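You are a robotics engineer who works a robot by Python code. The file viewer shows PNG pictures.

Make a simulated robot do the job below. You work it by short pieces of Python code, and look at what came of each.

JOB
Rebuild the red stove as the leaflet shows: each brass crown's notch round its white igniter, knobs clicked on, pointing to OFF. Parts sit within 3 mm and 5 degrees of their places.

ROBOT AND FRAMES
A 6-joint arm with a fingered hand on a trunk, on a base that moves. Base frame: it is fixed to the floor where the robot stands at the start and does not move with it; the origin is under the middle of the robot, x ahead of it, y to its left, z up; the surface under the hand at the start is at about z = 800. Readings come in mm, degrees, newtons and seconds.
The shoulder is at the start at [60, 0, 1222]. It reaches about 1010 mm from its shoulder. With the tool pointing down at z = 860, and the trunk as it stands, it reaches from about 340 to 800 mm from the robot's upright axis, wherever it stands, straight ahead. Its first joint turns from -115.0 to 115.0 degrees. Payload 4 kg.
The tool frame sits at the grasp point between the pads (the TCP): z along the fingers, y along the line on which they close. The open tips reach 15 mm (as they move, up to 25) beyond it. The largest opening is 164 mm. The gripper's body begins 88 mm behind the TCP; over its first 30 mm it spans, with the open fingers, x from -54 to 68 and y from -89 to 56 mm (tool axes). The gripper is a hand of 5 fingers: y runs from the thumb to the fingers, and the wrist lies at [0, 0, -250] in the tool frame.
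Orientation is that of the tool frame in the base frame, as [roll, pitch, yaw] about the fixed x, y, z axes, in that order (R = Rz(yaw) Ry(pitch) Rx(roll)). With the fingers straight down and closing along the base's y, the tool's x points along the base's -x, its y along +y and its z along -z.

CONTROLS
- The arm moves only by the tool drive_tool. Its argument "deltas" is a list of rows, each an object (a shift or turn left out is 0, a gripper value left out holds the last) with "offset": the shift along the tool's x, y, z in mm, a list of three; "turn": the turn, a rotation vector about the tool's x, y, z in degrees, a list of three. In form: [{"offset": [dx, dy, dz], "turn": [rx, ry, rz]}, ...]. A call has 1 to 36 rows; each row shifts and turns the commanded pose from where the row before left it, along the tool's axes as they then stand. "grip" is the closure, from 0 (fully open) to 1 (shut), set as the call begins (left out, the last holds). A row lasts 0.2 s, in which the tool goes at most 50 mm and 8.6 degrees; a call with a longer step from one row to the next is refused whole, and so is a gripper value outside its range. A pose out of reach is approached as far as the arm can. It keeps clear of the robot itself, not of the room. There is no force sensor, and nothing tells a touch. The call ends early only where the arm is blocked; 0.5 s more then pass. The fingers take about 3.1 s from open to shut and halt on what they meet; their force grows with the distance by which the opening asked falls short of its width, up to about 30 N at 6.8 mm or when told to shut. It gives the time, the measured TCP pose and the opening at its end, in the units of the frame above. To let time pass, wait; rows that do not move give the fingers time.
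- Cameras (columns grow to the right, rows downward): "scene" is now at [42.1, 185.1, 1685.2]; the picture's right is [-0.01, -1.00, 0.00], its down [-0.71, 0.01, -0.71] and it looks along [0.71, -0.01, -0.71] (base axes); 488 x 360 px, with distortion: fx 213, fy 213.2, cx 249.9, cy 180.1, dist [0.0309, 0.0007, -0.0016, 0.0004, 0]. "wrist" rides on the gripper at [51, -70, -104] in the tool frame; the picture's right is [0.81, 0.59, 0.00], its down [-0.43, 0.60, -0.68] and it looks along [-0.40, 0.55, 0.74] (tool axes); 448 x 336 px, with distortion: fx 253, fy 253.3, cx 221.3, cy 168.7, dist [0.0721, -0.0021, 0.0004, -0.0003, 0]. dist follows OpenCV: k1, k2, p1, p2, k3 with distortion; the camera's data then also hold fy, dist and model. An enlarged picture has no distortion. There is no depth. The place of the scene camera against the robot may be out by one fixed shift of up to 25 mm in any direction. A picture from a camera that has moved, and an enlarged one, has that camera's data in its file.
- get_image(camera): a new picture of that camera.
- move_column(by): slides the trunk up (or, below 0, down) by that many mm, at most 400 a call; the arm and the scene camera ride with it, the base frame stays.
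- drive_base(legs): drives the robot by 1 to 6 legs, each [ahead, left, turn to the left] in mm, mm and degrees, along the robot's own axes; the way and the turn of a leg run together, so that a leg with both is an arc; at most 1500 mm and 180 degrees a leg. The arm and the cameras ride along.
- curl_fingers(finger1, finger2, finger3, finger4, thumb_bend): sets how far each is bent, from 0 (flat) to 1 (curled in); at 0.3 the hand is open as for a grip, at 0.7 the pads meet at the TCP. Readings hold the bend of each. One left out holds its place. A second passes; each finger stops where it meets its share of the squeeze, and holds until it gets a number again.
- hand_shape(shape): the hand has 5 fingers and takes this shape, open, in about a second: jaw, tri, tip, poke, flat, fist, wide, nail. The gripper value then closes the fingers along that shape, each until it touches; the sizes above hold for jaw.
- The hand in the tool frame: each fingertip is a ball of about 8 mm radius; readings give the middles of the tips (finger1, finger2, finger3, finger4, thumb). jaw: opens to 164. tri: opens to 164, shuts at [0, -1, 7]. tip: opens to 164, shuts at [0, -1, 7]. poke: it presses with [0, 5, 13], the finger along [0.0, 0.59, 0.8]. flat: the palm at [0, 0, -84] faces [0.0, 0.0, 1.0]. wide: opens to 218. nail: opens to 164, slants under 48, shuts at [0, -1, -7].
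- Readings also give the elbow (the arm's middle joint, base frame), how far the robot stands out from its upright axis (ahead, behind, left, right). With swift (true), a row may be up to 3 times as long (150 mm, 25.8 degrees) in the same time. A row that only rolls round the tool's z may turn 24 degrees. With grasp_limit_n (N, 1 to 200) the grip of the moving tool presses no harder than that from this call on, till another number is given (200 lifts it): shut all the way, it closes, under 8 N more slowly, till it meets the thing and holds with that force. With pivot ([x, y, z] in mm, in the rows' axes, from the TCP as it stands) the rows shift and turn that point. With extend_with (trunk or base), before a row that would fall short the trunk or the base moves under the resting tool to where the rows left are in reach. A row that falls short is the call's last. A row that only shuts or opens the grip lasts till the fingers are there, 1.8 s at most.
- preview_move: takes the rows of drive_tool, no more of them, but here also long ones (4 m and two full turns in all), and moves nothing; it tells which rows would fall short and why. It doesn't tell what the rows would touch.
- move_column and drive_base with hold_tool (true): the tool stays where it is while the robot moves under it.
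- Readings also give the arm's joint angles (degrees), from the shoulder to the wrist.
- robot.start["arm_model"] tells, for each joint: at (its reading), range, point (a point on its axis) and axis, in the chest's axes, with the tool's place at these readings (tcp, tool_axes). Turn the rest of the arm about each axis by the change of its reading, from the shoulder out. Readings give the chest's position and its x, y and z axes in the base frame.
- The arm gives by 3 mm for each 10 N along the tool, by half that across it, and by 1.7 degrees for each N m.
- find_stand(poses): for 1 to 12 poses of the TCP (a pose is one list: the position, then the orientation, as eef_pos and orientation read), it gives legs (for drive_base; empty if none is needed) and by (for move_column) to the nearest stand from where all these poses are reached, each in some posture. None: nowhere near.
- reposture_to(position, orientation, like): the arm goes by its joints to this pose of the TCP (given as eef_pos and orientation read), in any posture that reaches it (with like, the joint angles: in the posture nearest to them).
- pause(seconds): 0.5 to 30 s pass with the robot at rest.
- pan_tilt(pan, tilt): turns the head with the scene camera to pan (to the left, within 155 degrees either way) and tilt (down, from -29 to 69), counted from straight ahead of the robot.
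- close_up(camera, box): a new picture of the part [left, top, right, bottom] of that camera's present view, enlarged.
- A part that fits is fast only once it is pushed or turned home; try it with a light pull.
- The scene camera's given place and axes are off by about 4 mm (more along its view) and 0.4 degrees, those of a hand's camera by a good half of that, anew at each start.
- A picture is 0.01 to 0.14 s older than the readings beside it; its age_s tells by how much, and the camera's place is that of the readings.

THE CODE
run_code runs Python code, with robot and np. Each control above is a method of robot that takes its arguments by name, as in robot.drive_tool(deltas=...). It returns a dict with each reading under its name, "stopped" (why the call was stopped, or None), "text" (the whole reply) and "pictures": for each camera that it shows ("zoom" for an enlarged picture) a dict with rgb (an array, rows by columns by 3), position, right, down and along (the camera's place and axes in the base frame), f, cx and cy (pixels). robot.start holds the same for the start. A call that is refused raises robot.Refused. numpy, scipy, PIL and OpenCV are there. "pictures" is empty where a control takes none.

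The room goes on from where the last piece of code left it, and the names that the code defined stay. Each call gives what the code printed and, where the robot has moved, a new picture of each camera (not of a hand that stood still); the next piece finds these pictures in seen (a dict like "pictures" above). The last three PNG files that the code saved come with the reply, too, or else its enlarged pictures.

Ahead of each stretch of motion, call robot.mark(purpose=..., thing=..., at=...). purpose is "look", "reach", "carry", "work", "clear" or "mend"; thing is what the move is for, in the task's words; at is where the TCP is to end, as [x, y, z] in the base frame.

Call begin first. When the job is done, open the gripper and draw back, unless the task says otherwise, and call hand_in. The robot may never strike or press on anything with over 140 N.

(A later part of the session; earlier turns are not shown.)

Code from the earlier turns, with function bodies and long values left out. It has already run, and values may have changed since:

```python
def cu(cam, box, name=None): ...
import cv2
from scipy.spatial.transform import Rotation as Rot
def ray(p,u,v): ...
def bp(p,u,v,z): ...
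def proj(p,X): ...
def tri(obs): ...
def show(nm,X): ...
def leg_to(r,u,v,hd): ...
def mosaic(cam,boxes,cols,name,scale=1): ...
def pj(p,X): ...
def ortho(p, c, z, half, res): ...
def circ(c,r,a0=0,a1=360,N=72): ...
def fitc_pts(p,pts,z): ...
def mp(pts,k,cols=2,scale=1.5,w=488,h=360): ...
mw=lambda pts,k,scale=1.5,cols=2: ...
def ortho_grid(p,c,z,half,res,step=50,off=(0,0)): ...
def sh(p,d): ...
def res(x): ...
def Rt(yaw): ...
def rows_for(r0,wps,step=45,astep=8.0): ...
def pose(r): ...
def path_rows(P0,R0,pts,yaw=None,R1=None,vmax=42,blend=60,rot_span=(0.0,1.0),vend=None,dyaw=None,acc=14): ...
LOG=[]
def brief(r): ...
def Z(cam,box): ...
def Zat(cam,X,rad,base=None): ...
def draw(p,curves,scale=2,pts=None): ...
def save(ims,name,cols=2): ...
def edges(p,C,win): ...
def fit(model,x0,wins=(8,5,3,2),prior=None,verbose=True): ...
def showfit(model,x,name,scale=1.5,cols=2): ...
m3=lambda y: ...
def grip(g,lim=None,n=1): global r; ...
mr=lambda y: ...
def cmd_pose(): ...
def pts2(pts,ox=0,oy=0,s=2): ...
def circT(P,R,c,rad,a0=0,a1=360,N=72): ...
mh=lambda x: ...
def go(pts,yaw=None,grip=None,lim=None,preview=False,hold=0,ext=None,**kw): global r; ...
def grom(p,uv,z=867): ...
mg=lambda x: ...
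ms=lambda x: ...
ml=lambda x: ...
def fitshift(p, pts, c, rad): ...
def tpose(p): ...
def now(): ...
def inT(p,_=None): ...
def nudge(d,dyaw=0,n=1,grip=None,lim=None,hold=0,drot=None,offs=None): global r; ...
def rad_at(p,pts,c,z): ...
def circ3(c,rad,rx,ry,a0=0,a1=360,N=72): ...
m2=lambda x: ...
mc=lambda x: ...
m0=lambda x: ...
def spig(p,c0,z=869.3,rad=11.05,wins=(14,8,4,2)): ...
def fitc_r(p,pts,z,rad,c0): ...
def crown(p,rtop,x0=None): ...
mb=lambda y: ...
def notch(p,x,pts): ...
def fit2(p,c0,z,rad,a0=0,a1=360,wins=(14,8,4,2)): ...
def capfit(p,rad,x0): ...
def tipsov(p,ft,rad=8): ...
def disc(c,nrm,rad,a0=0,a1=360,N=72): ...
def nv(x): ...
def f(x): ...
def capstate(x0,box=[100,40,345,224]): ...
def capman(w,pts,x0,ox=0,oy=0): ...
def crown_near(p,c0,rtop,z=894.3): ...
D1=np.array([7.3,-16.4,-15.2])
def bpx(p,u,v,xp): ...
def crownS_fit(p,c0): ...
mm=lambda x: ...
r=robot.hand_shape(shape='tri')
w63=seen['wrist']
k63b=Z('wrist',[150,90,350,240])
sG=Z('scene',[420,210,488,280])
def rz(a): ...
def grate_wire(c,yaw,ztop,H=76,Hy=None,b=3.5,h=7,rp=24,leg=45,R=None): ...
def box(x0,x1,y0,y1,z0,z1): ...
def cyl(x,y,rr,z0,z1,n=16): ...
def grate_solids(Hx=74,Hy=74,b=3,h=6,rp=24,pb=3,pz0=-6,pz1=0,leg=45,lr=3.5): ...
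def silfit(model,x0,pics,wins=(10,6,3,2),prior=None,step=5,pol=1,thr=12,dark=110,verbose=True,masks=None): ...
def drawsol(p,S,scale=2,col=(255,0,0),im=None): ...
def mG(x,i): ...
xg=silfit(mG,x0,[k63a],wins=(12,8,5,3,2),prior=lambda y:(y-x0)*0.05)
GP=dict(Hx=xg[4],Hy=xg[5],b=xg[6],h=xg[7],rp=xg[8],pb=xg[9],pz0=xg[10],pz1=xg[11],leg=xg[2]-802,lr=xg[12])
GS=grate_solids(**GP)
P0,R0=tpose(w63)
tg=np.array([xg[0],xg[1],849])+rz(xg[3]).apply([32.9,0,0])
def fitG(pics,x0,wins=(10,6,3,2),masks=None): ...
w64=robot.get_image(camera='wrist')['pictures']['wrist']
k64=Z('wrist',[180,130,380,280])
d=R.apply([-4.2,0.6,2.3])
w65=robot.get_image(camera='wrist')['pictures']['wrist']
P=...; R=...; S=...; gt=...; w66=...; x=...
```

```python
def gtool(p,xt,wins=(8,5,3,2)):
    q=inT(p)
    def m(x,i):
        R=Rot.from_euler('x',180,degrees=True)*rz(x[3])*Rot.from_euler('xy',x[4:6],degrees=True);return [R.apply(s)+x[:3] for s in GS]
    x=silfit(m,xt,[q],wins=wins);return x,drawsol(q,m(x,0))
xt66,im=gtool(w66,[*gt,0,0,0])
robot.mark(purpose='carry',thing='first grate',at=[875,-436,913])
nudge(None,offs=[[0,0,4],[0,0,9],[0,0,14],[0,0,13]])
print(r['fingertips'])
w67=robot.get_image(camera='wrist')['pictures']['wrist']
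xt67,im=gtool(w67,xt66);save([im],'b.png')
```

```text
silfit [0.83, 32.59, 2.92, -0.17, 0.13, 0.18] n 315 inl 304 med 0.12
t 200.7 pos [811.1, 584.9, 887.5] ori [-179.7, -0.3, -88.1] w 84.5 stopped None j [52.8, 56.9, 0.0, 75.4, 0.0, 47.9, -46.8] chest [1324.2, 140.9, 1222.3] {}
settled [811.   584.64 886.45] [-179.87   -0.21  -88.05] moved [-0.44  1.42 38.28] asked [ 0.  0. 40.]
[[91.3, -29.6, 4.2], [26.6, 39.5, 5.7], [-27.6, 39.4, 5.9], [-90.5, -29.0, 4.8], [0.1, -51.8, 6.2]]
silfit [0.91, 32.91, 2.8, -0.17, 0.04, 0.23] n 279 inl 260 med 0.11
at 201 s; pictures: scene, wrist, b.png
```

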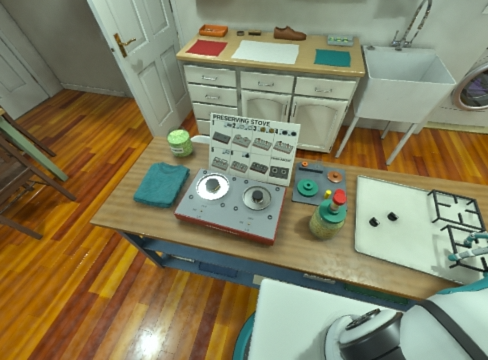

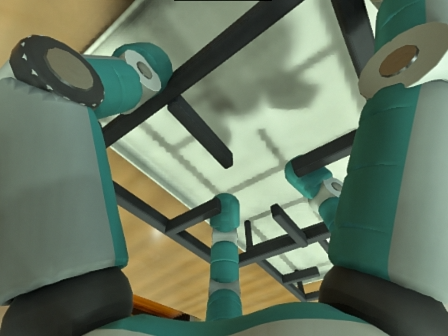

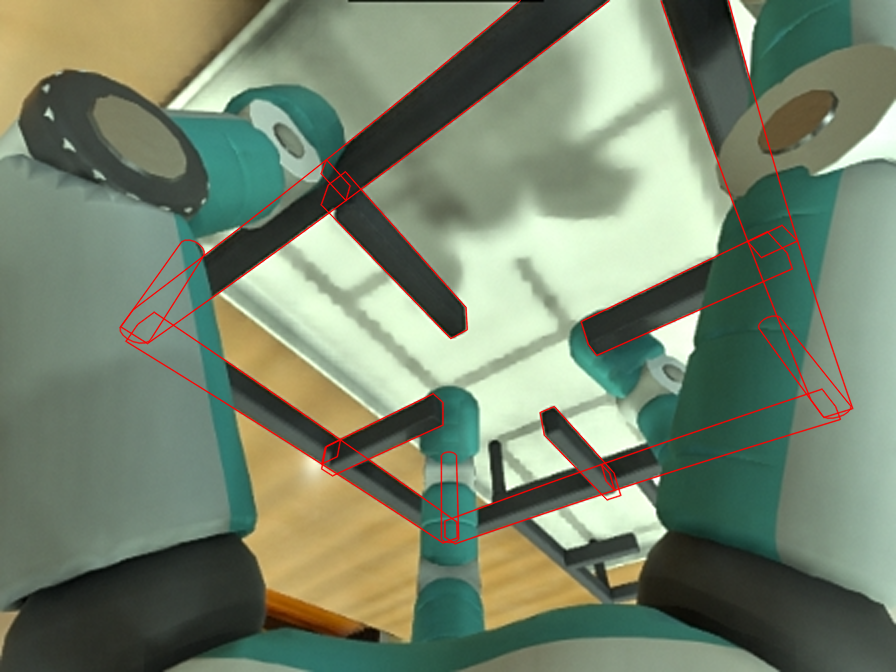

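```python
k67=Z('wrist',[180,110,380,260])
r=robot.pause(seconds=1.0);LOG.append(r);print(r['fingertips'],r['width'])
w68=robot.get_image(camera='wrist')['pictures']['wrist']
xt68,im=gtool(w68,xt67);k68=Z('wrist',[180,110,380,260]);save([im],'b.png');save([k67['rgb'],k68['rgb']],'a.png')
```

```text
[[89.5, -29.3, 5.8], [26.8, 39.2, 6.3], [-27.6, 39.4, 5.9], [-89.4, -29.6, 5.1], [-0.1, -52.3, 6.2]] 84.7
silfit [0.68, 32.48, 2.79, -0.38, 0.06, 0.26] n 284 inl 258 med 0.11
at 202 s; pictures: scene, wrist, b.png, a.png
```

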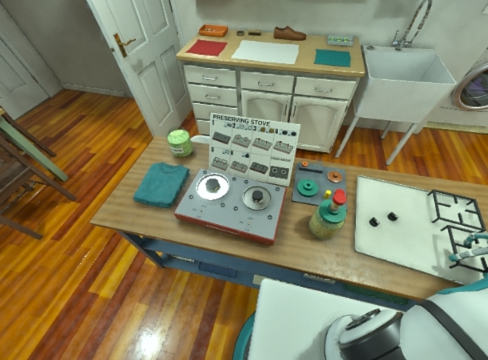

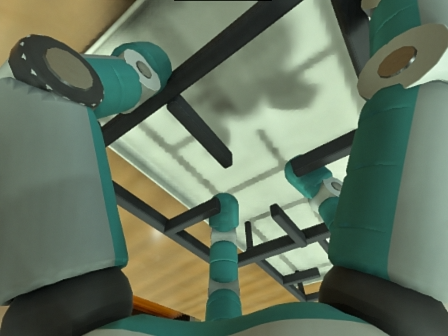

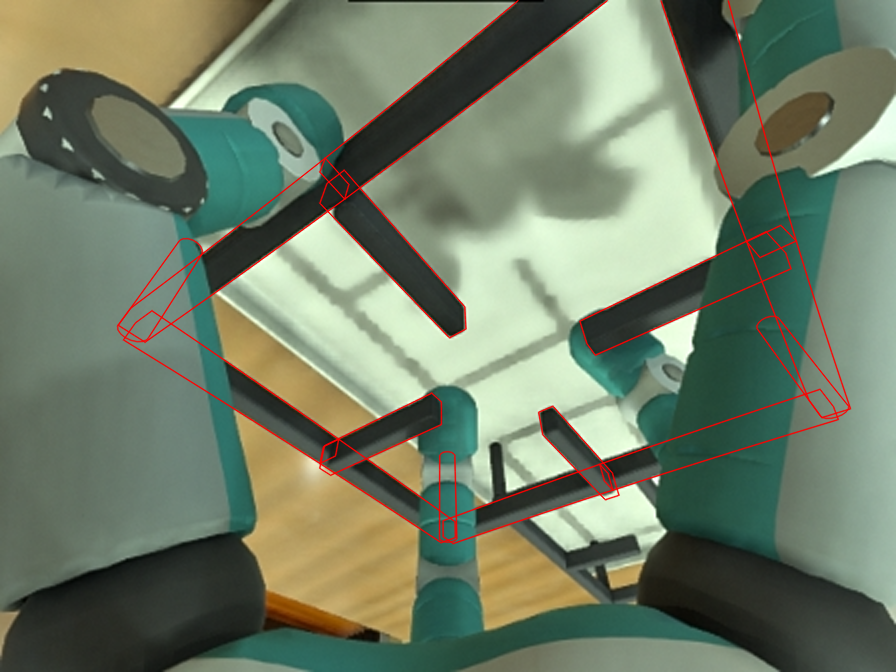

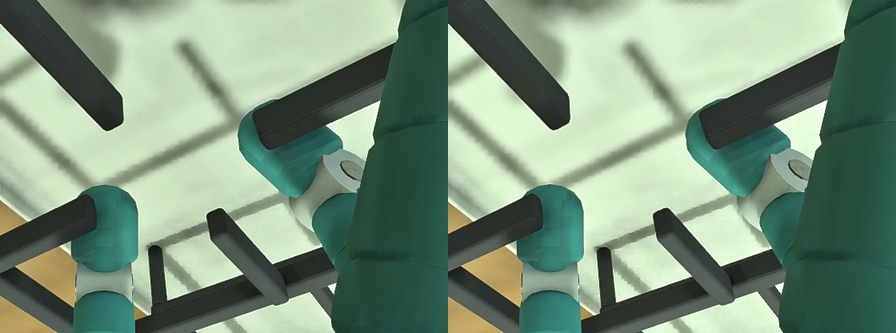

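```python
BL=np.array([842.8,-438.4]);BS=np.array([830.3,-228.5]);SY=4.1
yawT=SY-90-xt68[3];tg=np.r_[BL,0]-Rt(yawT).apply([xt68[0],xt68[1],0]);tg[2]=934;print(tg,yawT)
path=[[815,500,1112],[862,-200,1116],[tg[0],tg[1]+2,1000],tg+[0,2,0]]
def trace(path,**kw):
    P,R=cmd_pose();rows=path_rows(P,R,path,**kw);T=[P.copy()]
    for q in rows:
        P=P+R.apply(q['offset']);R=R*Rot.from_rotvec(np.radians(q['turn']));T.append(P.copy())
    return np.array(T)
T=trace(path,yaw=yawT,blend=150,vmax=44);print(len(T)-1,T[(T[:,1]<260)&(T[:,1]>-120),2].min())
go(path,yaw=yawT,blend=150,vmax=44,preview=True)
if len(T)<=37 and T[(T[:,1]<260)&(T[:,1]>-120),2].min()>1095:
    go(path,yaw=yawT,blend=150,vmax=44)
    w69=robot.get_image(camera='wrist')['pictures']['wrist']
    xt69,im=gtool(w69,xt68);save([im],'b.png');save([Z('scene',[180,160,250,212])['rgb']],'a.png')
```

```text
[ 875.12 -435.18  934.  ] -85.51821665263547
30 1112.1198518963367
30 every row is in reach
fingertips at the last pose, as now bent (base frame): [[912.0, -520.0, 929.0], [839.0, -463.0, 928.0], [835.0, -409.0, 928.0], [897.0, -342.0, 929.0], [928.0, -429.0, 928.0]]
t 208.3 pos [877.1, -438.2, 934.6] ori [-179.6, 0.1, -85.5] w 84.9 stopped None j [-47.5, 59.2, 0.0, 62.8, 0.2, 58.1, 50.9] chest [1325.4, 136.1, 1221.6] {}
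err [ 1.98 -5.02  0.6 ] rows 30
silfit [1.13, 31.41, 2.64, -0.16, 0.08, 1.6] n 266 inl 240 med 0.12
at 208 s; pictures: scene, wrist, b.png, a.png
```

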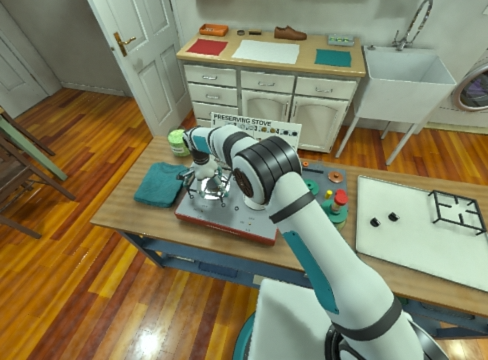

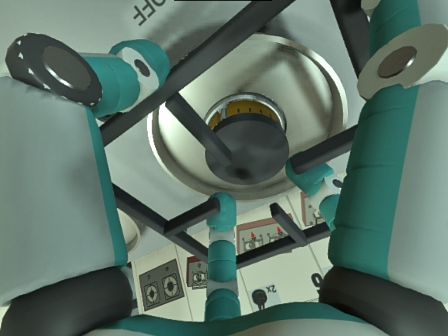

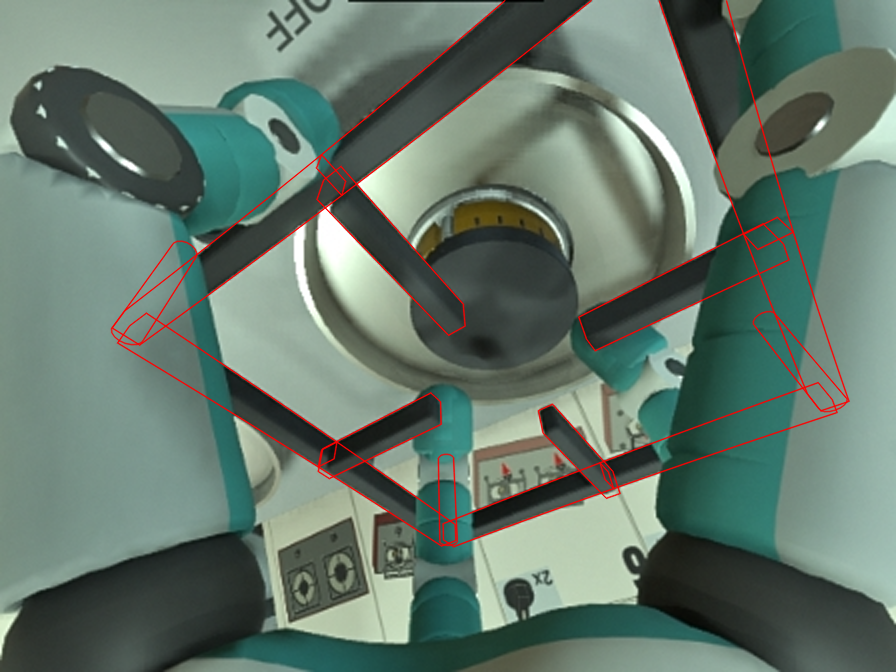

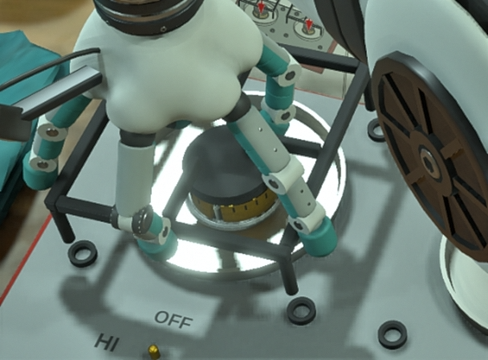

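```python
def gpose(p,xt):
    P,R=tpose(p);Rg=R*Rot.from_euler('x',180,degrees=True)*rz(xt[3])*Rot.from_euler('xy',xt[4:6],degrees=True);return P+R.apply(xt[:3]),Rg
def feet(c,Rg):return Rg.apply([[sx*GP['Hx'],sy*GP['Hy'],-GP['leg']] for sx,sy in((1,1),(-1,1),(-1,-1),(1,-1))])+c
c,Rg=gpose(w69,xt69);F=feet(c,Rg);print(c,Rg.as_euler('xyz',degrees=True),F,F.mean(0))
k69=Z('wrist',[130,20,370,200]);s69=Z('scene',[182,178,232,215])
def arc(c,rr,a0=0,a1=360,n=90):
    a=np.radians(np.linspace(a0,a1,n));return np.c_[c[0]+rr*np.cos(a),c[1]+rr*np.sin(a),np.full(n,c[2])]
def mB(x):return [(k69,arc([x[0],x[1],x[2]],x[3])),(k69,arc([x[0],x[1],x[4]],x[5]))]
xb=fit(lambda x:mB([x[0],x[1],898.5,x[2],877,x[3]]),[*BL,27,74],wins=(10,6,3,2))
save([draw(k69,[c_ for _,c_ in mB([xb[0],xb[1],898.5,xb[2],877,xb[3]])])],'b.png');save([cv2.resize(s69['rgb'],None,fx=2,fy=2,interpolation=cv2.INTER_CUBIC)],'a.png')
```

```text
[ 845.63 -441.21  932.67] [  0.25   1.84 -85.57] [[ 926.42 -508.88  887.44]
 [ 914.82 -359.17  892.25]
 [ 765.01 -370.76  891.6 ]
 [ 776.61 -520.47  886.79]] [ 845.71 -439.82  889.52]
fit [842.0, -437.76, 29.8, 73.42] n 137 inl 107 med 0.28
at 208 s; pictures: b.png, a.png
```

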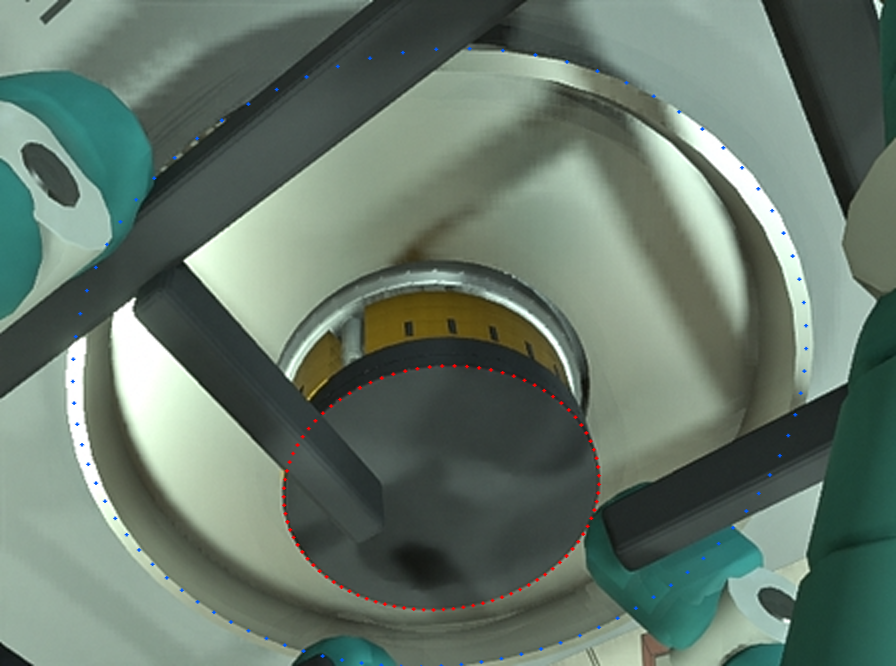

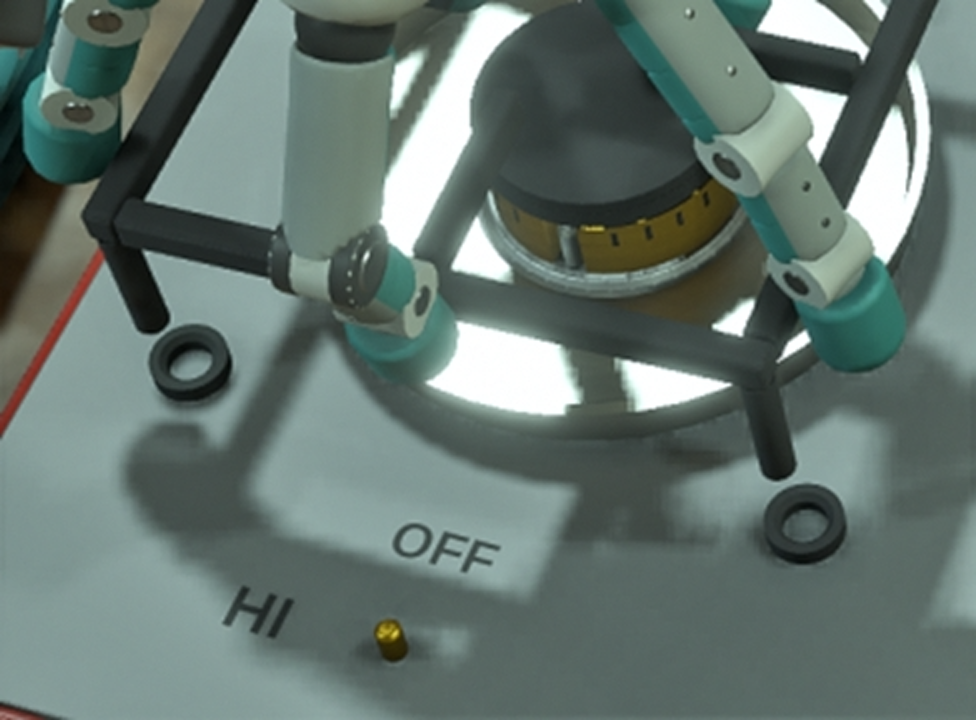

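```python
q=sh(s69,D1)
def ring(c,z=870):return [cyl(c[0],c[1],9.5,z-6,z,20)]
g0=[bp(q,*(np.array(u)/2-.25),870) for u in((190,359),(805,520))];print(g0)
xr=silfit(lambda x,i:[cyl(x[0],x[1],x[4],864,870,20),cyl(x[2],x[3],x[4],864,870,20)],[*g0[0][:2],*g0[1][:2],9.5],[q],wins=(4,2),step=3,dark=130)
G=np.array([xr[:2],xr[2:4]]);print('grommet spacing',np.linalg.norm(G[1]-G[0]),'yaw',np.degrees(np.arctan2(*(G[1]-G[0])[::-1]))-90)
Gw=np.array([rz(SY).apply([76,s*76,0])[:2]+xb[:2] for s in(-1,1)]);print('grommets by wrist',Gw,'scene-wrist',G-Gw)
dS=np.r_[(Gw-G).mean(0),0];q=sh(s69,D1+dS)
def mS(x,i):return [(Rot.from_rotvec(np.radians(x[3:6]))*Rg).apply(s*x[6])+x[:3] for s in GS]
xs=silfit(mS,[*c,0,0,0,1],[q],wins=(6,4,2),step=3,prior=lambda y:[(y[2]-c[2])*3,y[3]*1,y[4]*1]);print('scene grate centre',xs[:3],'wrist',c)
save([drawsol(q,mS(xs,0)+[cyl(*(g+dS[:2]),xr[4],864,870,20) for g in G])],'a.png')
```

```text
[array([ 927.57, -507.17,  870.  ]), array([ 918.4 , -358.42,  870.  ])]
silfit [926.95, -508.14, 917.74, -359.13, 8.86] n 91 inl 85 med 0.23
grommet spacing 149.29247107189363 yaw 3.53747526220171
grommets by wrist [[ 923.24 -508.13]
 [ 912.37 -356.52]] scene-wrist [[ 3.71 -0.01]
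 [ 5.37 -2.61]]
silfit [845.53, -442.06, 932.67, 0.27, 0.28, -0.42, 1.0] n 396 inl 340 med 0.14
scene grate centre [ 845.53 -442.06  932.67] wrist [ 845.63 -441.21  932.67]
at 208 s; pictures: a.png
```

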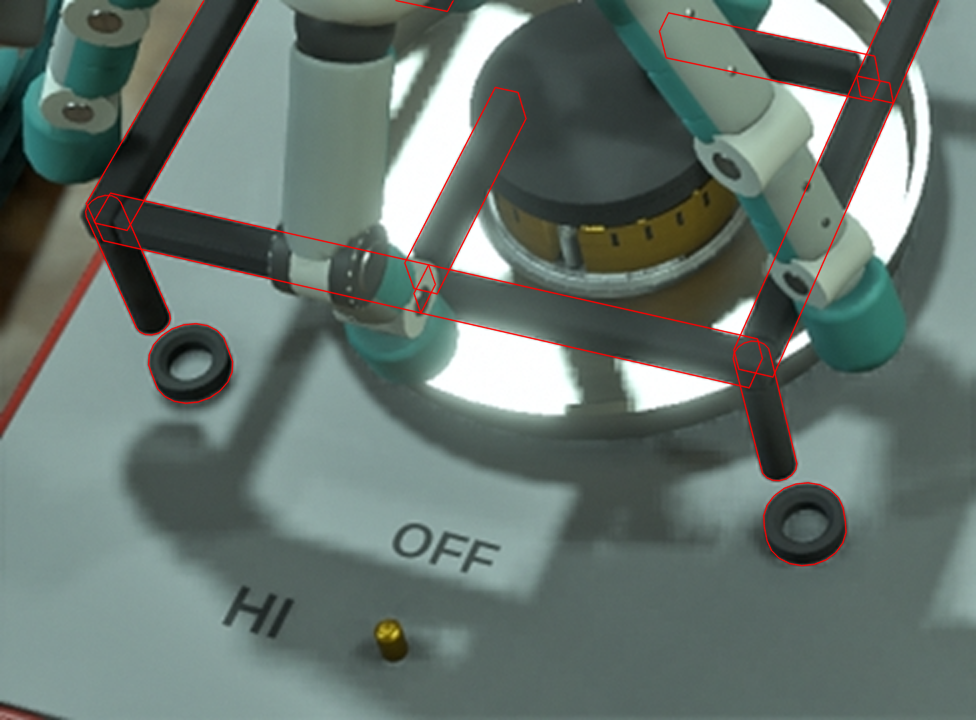

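```python
def plan_feet(p,xt,mdes,yawd,pitch,corr=(0,0,0)):
    P,R=tpose(p);c,Rg=gpose(p,xt);F=feet(c,Rg);m=F[:2].mean(0)+corr
    Rd=rz(yawd)*Rot.from_euler('y',pitch,degrees=True)*rz(-90);dR=Rd*Rg.inv()
    Pn=np.array(mdes)-dR.apply(m-P)
    tips=(dR*R).apply(r['fingertips'])+Pn
    print('feet now',m,'dP',Pn-P,'drot',np.degrees(dR.as_rotvec()),'tip bottoms',np.round(tips[:,2]-10.6,1))
    return Pn-P,np.degrees(dR.as_rotvec())
mL=np.r_[xb[:2],0]+rz(SY).apply([75,0,0])
d,dr=plan_feet(w69,xt69,mL+[0,0,875],4.03,3.5,corr=(-.45,-.25,0))
nudge(None,offs=[d*.3,d*.4,d*.3],drot=dr)
def lookG(B,xt,box,rc=29.8,rb=73.4):
    w=robot.get_image(camera='wrist')['pictures']['wrist'];k=Z('wrist',[130,20,400,222]);s=Z('scene',box)
    xt,im=gtool(w,xt);c,Rg=gpose(w,xt);F=feet(c,Rg)
    xb=fit(lambda x:[(k,arc([x[0],x[1],x[2]],rc)),(k,arc([x[0],x[1],x[2]-21.5],rb))],[*B,898.5],wins=(8,5,3,2))
    Gw=np.array([rz(SY).apply([a*75,b*75,0])+xb-[0,0,28.5] for a,b in((1,-1),(1,1),(-1,1),(-1,-1))])
    print('grate',Rg.as_euler('xyz',degrees=True),'\nfeet - grommet tops (wrist)\n',F-Gw)
    q=sh(s,D1+dS);g0=np.r_[Gw[0,:2],Gw[1,:2]]
    save([im,draw(k,[arc(xb,rc),arc(xb-[0,0,21.5],rb)])],'b.png');save([cv2.resize(s['rgb'],None,fx=2,fy=2,interpolation=cv2.INTER_CUBIC)],'a.png')
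    return w,s,xt,xb,F,Gw
w70,s70,xt70,xb70,F,Gw=lookG(xb[:2],xt69,[182,178,232,215])
```

```text
feet now [ 920.17 -434.28  889.85] dP [ -0.42   3.85 -12.13] drot [-2.11  3.6  -0.34] tip bottoms [907.5 909.6 909.  903.3 903.2]
t 210.1 pos [874.5, -430.3, 922.9] ori [176.3, -1.6, -85.4] w 85.0 stopped None j [-47.8, 56.8, 0.0, 69.3, -2.3, 50.2, 52.7] chest [1325.4, 136.3, 1221.6] {}
settled [ 873.94 -430.66  922.3 ] [176.26  -1.45 -85.49] moved [ -2.91   6.92 -13.1 ] asked [ -0.42   3.85 -12.13]
silfit [0.97, 31.27, 2.6, -0.28, 0.02, 1.88] n 276 inl 246 med 0.12
fit [841.45, -437.82, 897.87] n 133 inl 102 med 0.37
grate [ -3.72   0.41 -85.89] 
feet - grommet tops (wrist)
 [[-1.54  3.75  3.92]
 [-1.58  3.97  5.  ]
 [-1.52  3.88 14.73]
 [-1.48  3.65 13.66]]
at 210 s; pictures: scene, wrist, b.png, a.png
```

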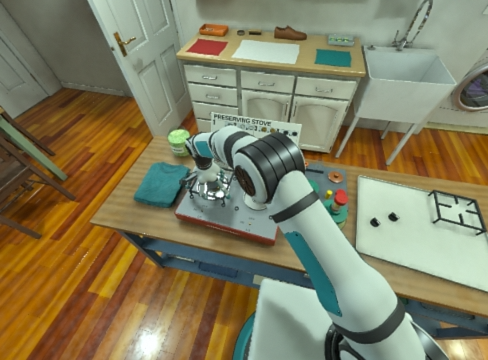

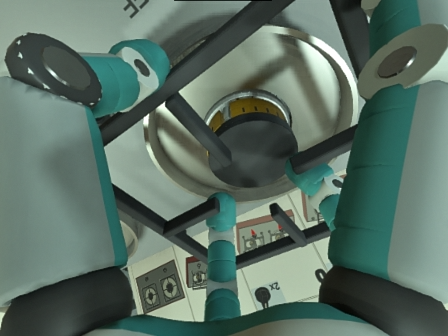

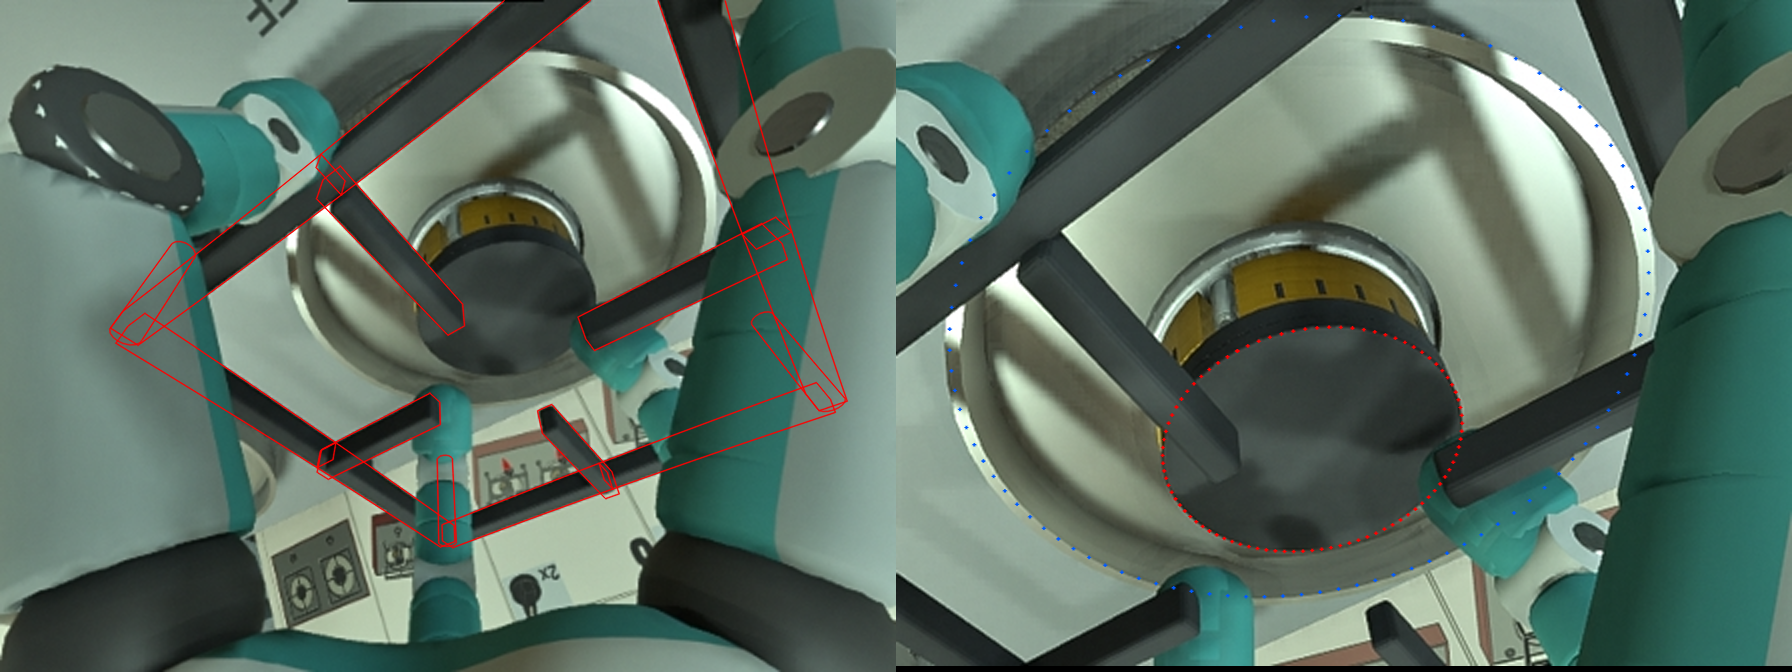

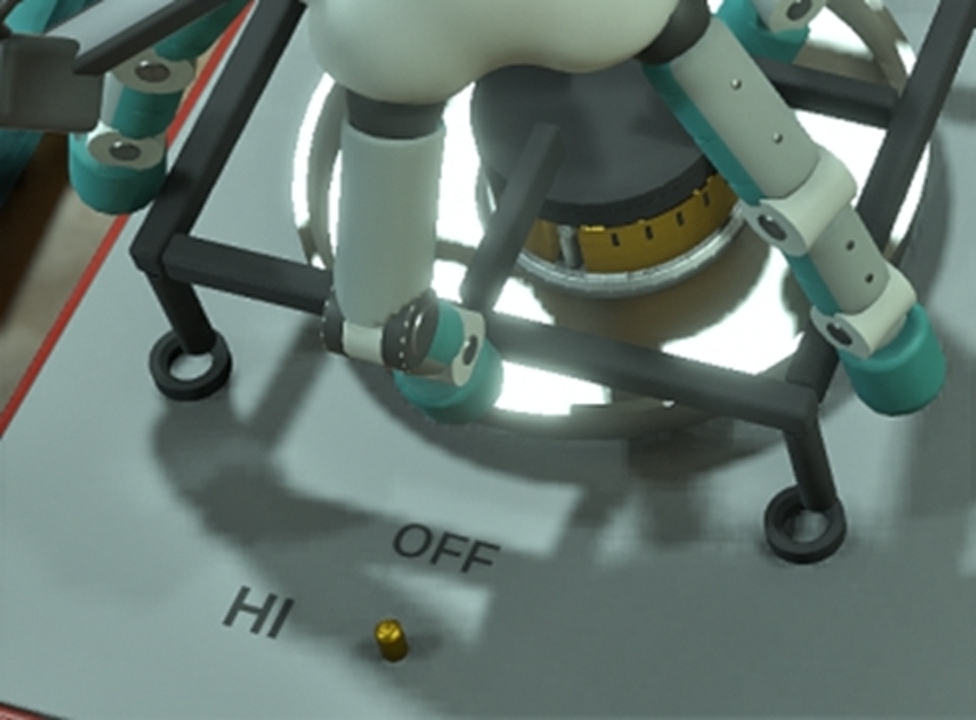

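```python
def sceneG(s,w,xt,Gw,show=None):
    c,Rg=gpose(w,xt);q=sh(s,D1+dS)
    xr=silfit(lambda x,i:[cyl(x[0],x[1],8.9,Gw[0,2]-6,Gw[0,2],20),cyl(x[2],x[3],8.9,Gw[0,2]-6,Gw[0,2],20)],np.r_[Gw[0,:2],Gw[1,:2]],[q],wins=(6,4,2),step=3,dark=130)
    G=np.array([xr[:2],xr[2:4]]);q=sh(s,D1+dS+np.r_[(Gw[:2,:2]-G).mean(0),0]);G=G+(Gw[:2,:2]-G).mean(0)
    m=lambda x,i:[(Rot.from_rotvec(np.radians(x[3:6]))*Rg).apply(s_)+x[:3] for s_ in GS]
    xs=silfit(m,[*c,0,0,0],[q],wins=(6,4,2),step=3,prior=lambda y:[(y[2]-c[2])*5,y[3]*5,y[4]*5])
    F=feet(xs[:3],Rot.from_rotvec(np.radians(xs[3:6]))*Rg);print('feet - grommets (scene)\n',F[:2,:2]-G)
    if show:save([drawsol(q,m(xs,0)+[cyl(*g,8.9,Gw[0,2]-6,Gw[0,2],20) for g in G])],show)
    return F[:2,:2]-G
eS=sceneG(s70,w70,xt70,Gw,'a.png')
Pc,Rc=cmd_pose();print('commanded',Pc,Rc.as_euler('xyz',degrees=True),'actual',tpose(w70)[0],r['eef_pos'])
```

```text
silfit [921.95, -507.19, 912.76, -357.97] n 80 inl 78 med 0.26
silfit [841.55, -435.16, 921.74, 0.38, 0.38, -0.43] n 391 inl 346 med 0.19
feet - grommets (scene)
 [[-2.81  2.24]
 [-3.24  2.93]]
commanded [ 875.08 -429.67  922.5 ] [176.28  -1.82 -85.75] actual [ 873.94 -430.66  922.3 ] [874.5, -430.3, 922.9]
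at 210 s; pictures: scene, wrist, a.png
```

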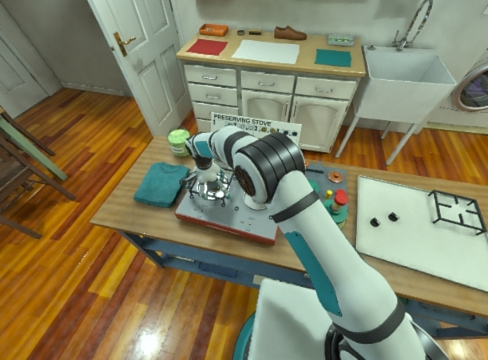

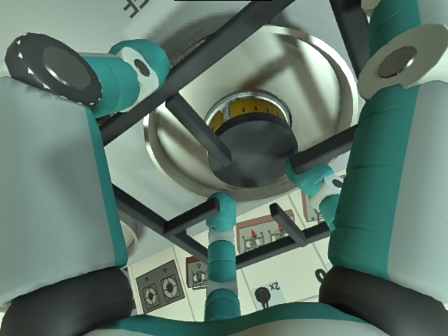

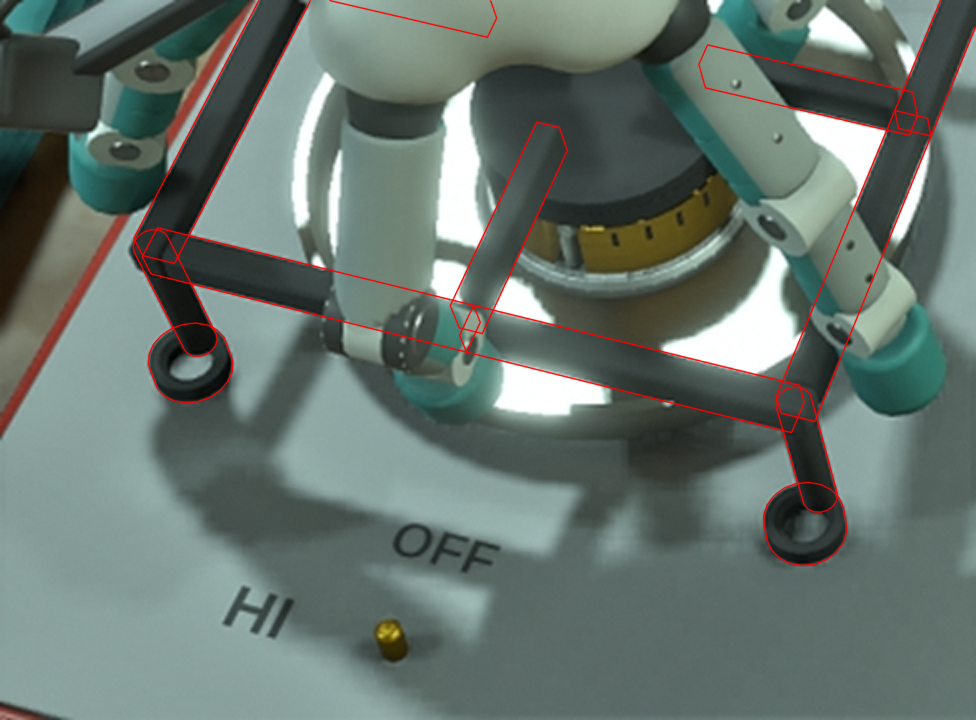

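```python
nudge(None,offs=[[1.6,-2.1,-0.8],[0.8,-1.1,-2.2]])
w71,s71,xt71,xb71,F,Gw=lookG(xb70[:2],xt70,[182,178,232,215])
eS=sceneG(s71,w71,xt71,Gw)
import os
save([cv2.resize(s71['rgb'],None,fx=2,fy=2,interpolation=cv2.INTER_CUBIC)],'a.png');os.remove('b.png')
```

```text
t 210.9 pos [877.9, -433.9, 919.6] ori [176.5, -1.5, -85.5] w 85.0 stopped None j [-48.1, 57.5, 0.0, 68.8, -2.3, 50.2, 53.0] chest [1325.4, 136.1, 1221.6] {}
settled [ 877.96 -433.84  917.96] [176.3   -1.44 -85.42] moved [ 4.02 -3.17 -4.35] asked [ 2.4 -3.2 -3. ]
silfit [1.0, 31.25, 2.57, -0.27, 0.02, 1.87] n 266 inl 236 med 0.12
fit [843.25, -438.03, 898.0] n 134 inl 95 med 0.51
grate [ -3.67   0.42 -85.81] 
feet - grommet tops (wrist)
 [[ 0.85  0.83 -0.5 ]
 [ 0.59  1.05  0.59]
 [ 0.67  0.74 10.21]
 [ 0.92  0.53  9.12]]
silfit [922.08, -507.25, 912.92, -358.1] n 84 inl 76 med 0.25
silfit [845.31, -438.92, 916.63, 0.33, 0.46, -0.43] n 389 inl 339 med 0.21
feet - grommets (scene)
 [[-0.76 -1.27]
 [-1.44 -0.53]]
at 211 s; pictures: scene, wrist, a.png
```

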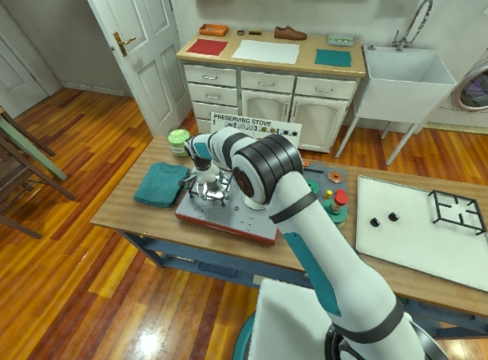

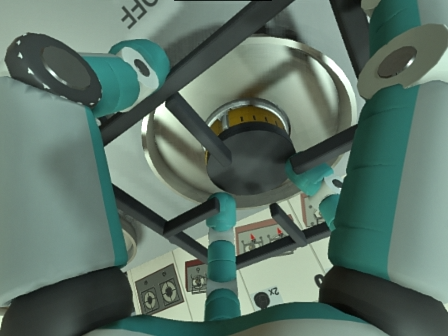

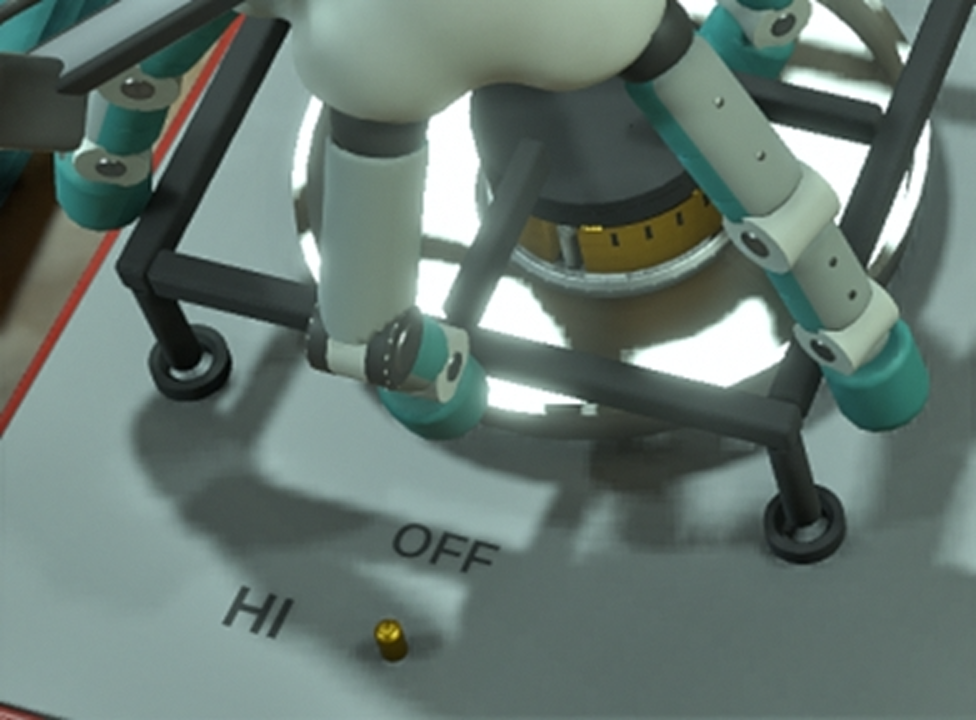

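```python
nudge(None,offs=[[0,0,-2.5],[0,0,-2.0]])
w72,s72,xt72,xb72,F,Gw=lookG(xb71[:2],xt71,[182,178,232,215])
os.remove('b.png')
```

```text
t 211.6 pos [877.2, -433.5, 914.6] ori [176.5, -1.5, -85.6] w 85.0 stopped None j [-48.1, 57.9, 0.0, 68.6, -2.3, 49.9, 53.0] chest [1325.4, 136.2, 1221.6] {}
settled [ 876.54 -434.92  915.86] [176.24  -1.42 -85.42] moved [-1.41 -1.08 -2.1 ] asked [ 0.   0.  -4.5]
silfit [1.07, 31.26, 2.54, -0.21, -0.02, 1.9] n 262 inl 236 med 0.13
fit [841.86, -438.89, 898.67] n 136 inl 95 med 0.45
grate [ -3.77   0.46 -85.76] 
feet - grommet tops (wrist)
 [[ 0.8   0.66 -3.4 ]
 [ 0.41  0.86 -2.19]
 [ 0.51  0.4   7.71]
 [ 0.9   0.2   6.49]]
at 212 s; pictures: scene, wrist, a.png
```

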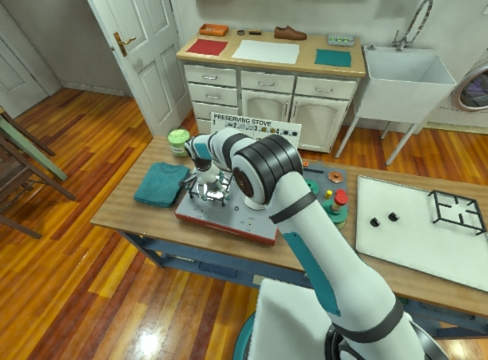

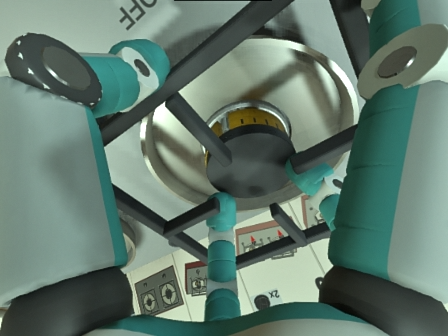

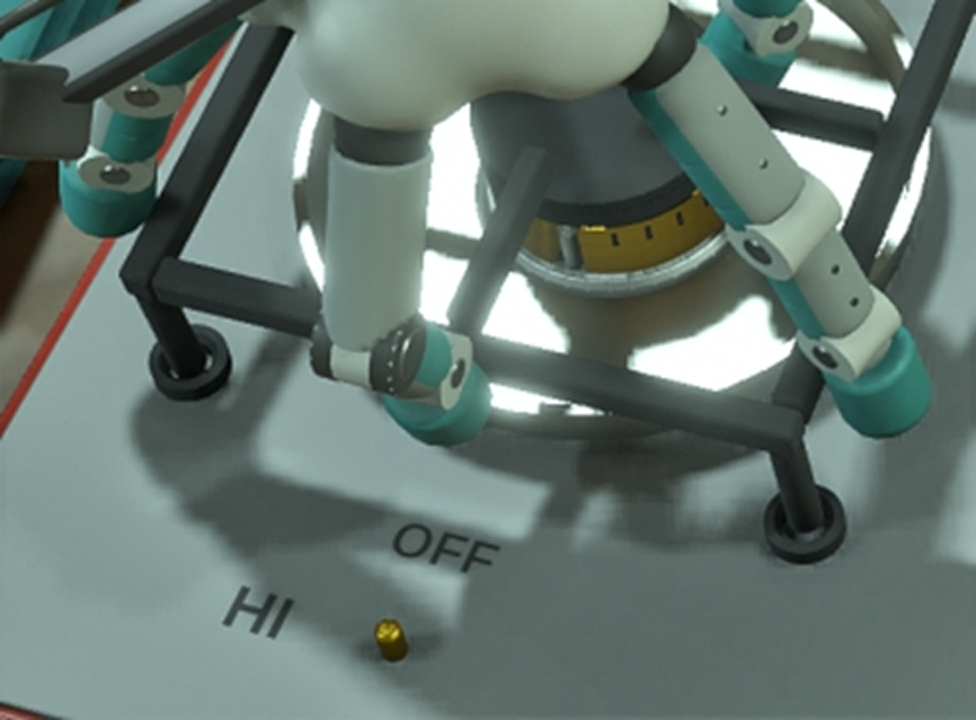

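```python
robot.mark(purpose='clear',thing='first grate',at=[877,-434,914])
nudge(None,offs=[[0,0,-1.5]],grip=0.28,hold=3)
print(r['fingertips'])
w73=robot.get_image(camera='wrist')['pictures']['wrist']
P,R=tpose(w73)
x,S=fitG([w73],[*xb72[:2],907.3,SY,0,0],wins=(10,6,4,2))
save([drawsol(w73,S)],'b.png');save([cv2.resize(Z('scene',[178,160,244,215])['rgb'],None,fx=2,fy=2,interpolation=cv2.INTER_CUBIC)],'a.png')
```

```text
t 212.9 pos [878.5, -434.0, 913.3] ori [176.2, -1.4, -85.6] w 113.8 stopped None j [-48.1, 58.1, 0.0, 68.6, -2.6, 49.6, 53.2] chest [1325.7, 136.5, 1221.7] {}
settled [ 875.68 -433.89  913.05] [176.11  -1.5  -85.33] moved [-0.86  1.03 -2.8 ] asked [ 0.   0.  -1.5]
[[106.9, -35.2, -4.7], [39.8, 53.5, 5.8], [-39.2, 53.0, 6.2], [-102.2, -32.9, -2.5], [-0.3, -67.4, 6.5]]
silfit [843.46, -436.71, 907.64, 3.82, -0.07, -0.08] n 286 inl 273 med 0.12
at 213 s; pictures: scene, wrist, b.png, a.png
```

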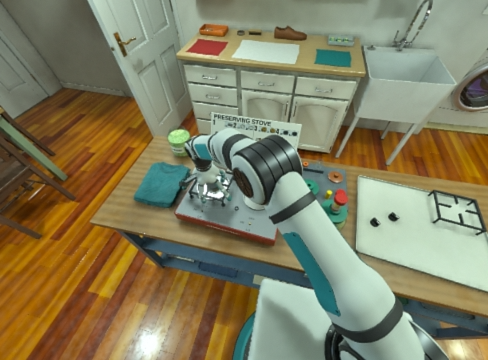

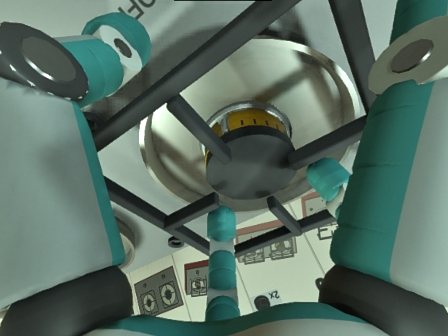

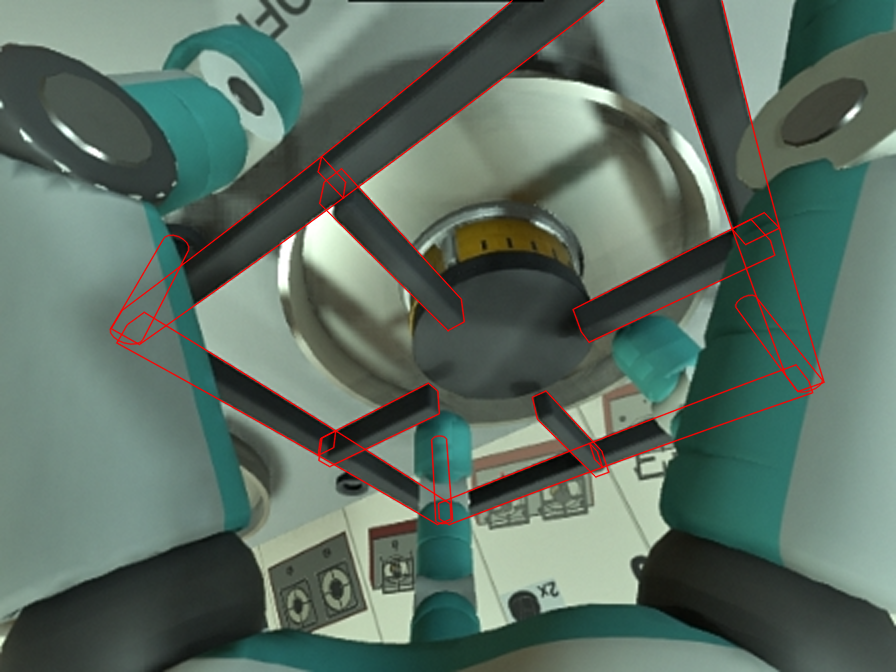

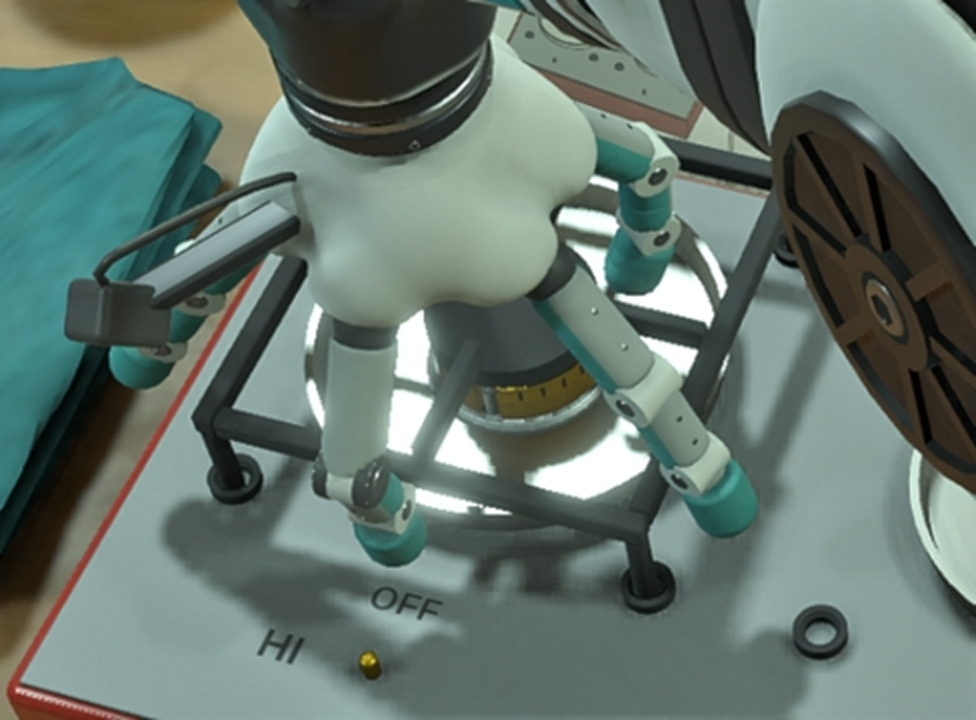

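```python
xg2,S=fitG([k63b],[573,578,845.2,1.5,0,0],wins=(14,10,6,3,2))
def m2(x,i):return [rz(x[2]).apply(s)+[x[0],x[1],845.2] for s in GS]
x2=silfit(m2,[573,578,1.5],[k63b],wins=(14,10,6,3,2))
sG2=Z('scene',[415,175,488,240]);q=sh(sG2,D1)
x2s=silfit(m2,x2,[q],wins=(25,14,8,4,2))
x1s=silfit(m2,[777,580,1.8],[sh(sG,D1)],wins=(25,14,8,4,2));x2s0=silfit(m2,x2s,[sh(sG,D1)],wins=(14,8,4,2))
save([drawsol(k63b,m2(x2,0)),drawsol(q,m2(x2s,0))],'a.png')
print(leg_to(r,1334,85,-171.8))
```

```text
silfit [574.85, 581.98, 861.24, -5.08, 4.41, 13.1] n 90 inl 79 med 0.11
silfit [573.13, 578.25, 0.05] n 88 inl 85 med 0.19
silfit [575.53, 586.42, -0.29] n 447 inl 210 med 0.87
silfit [781.2, 585.25, 1.68] n 396 inl 210 med 0.76
silfit [575.75, 586.33, -0.28] n 188 inl 117 med 0.45
[-0.09085833924718043, -110.95399367523291, 0.0]
at 213 s; pictures: a.png
```

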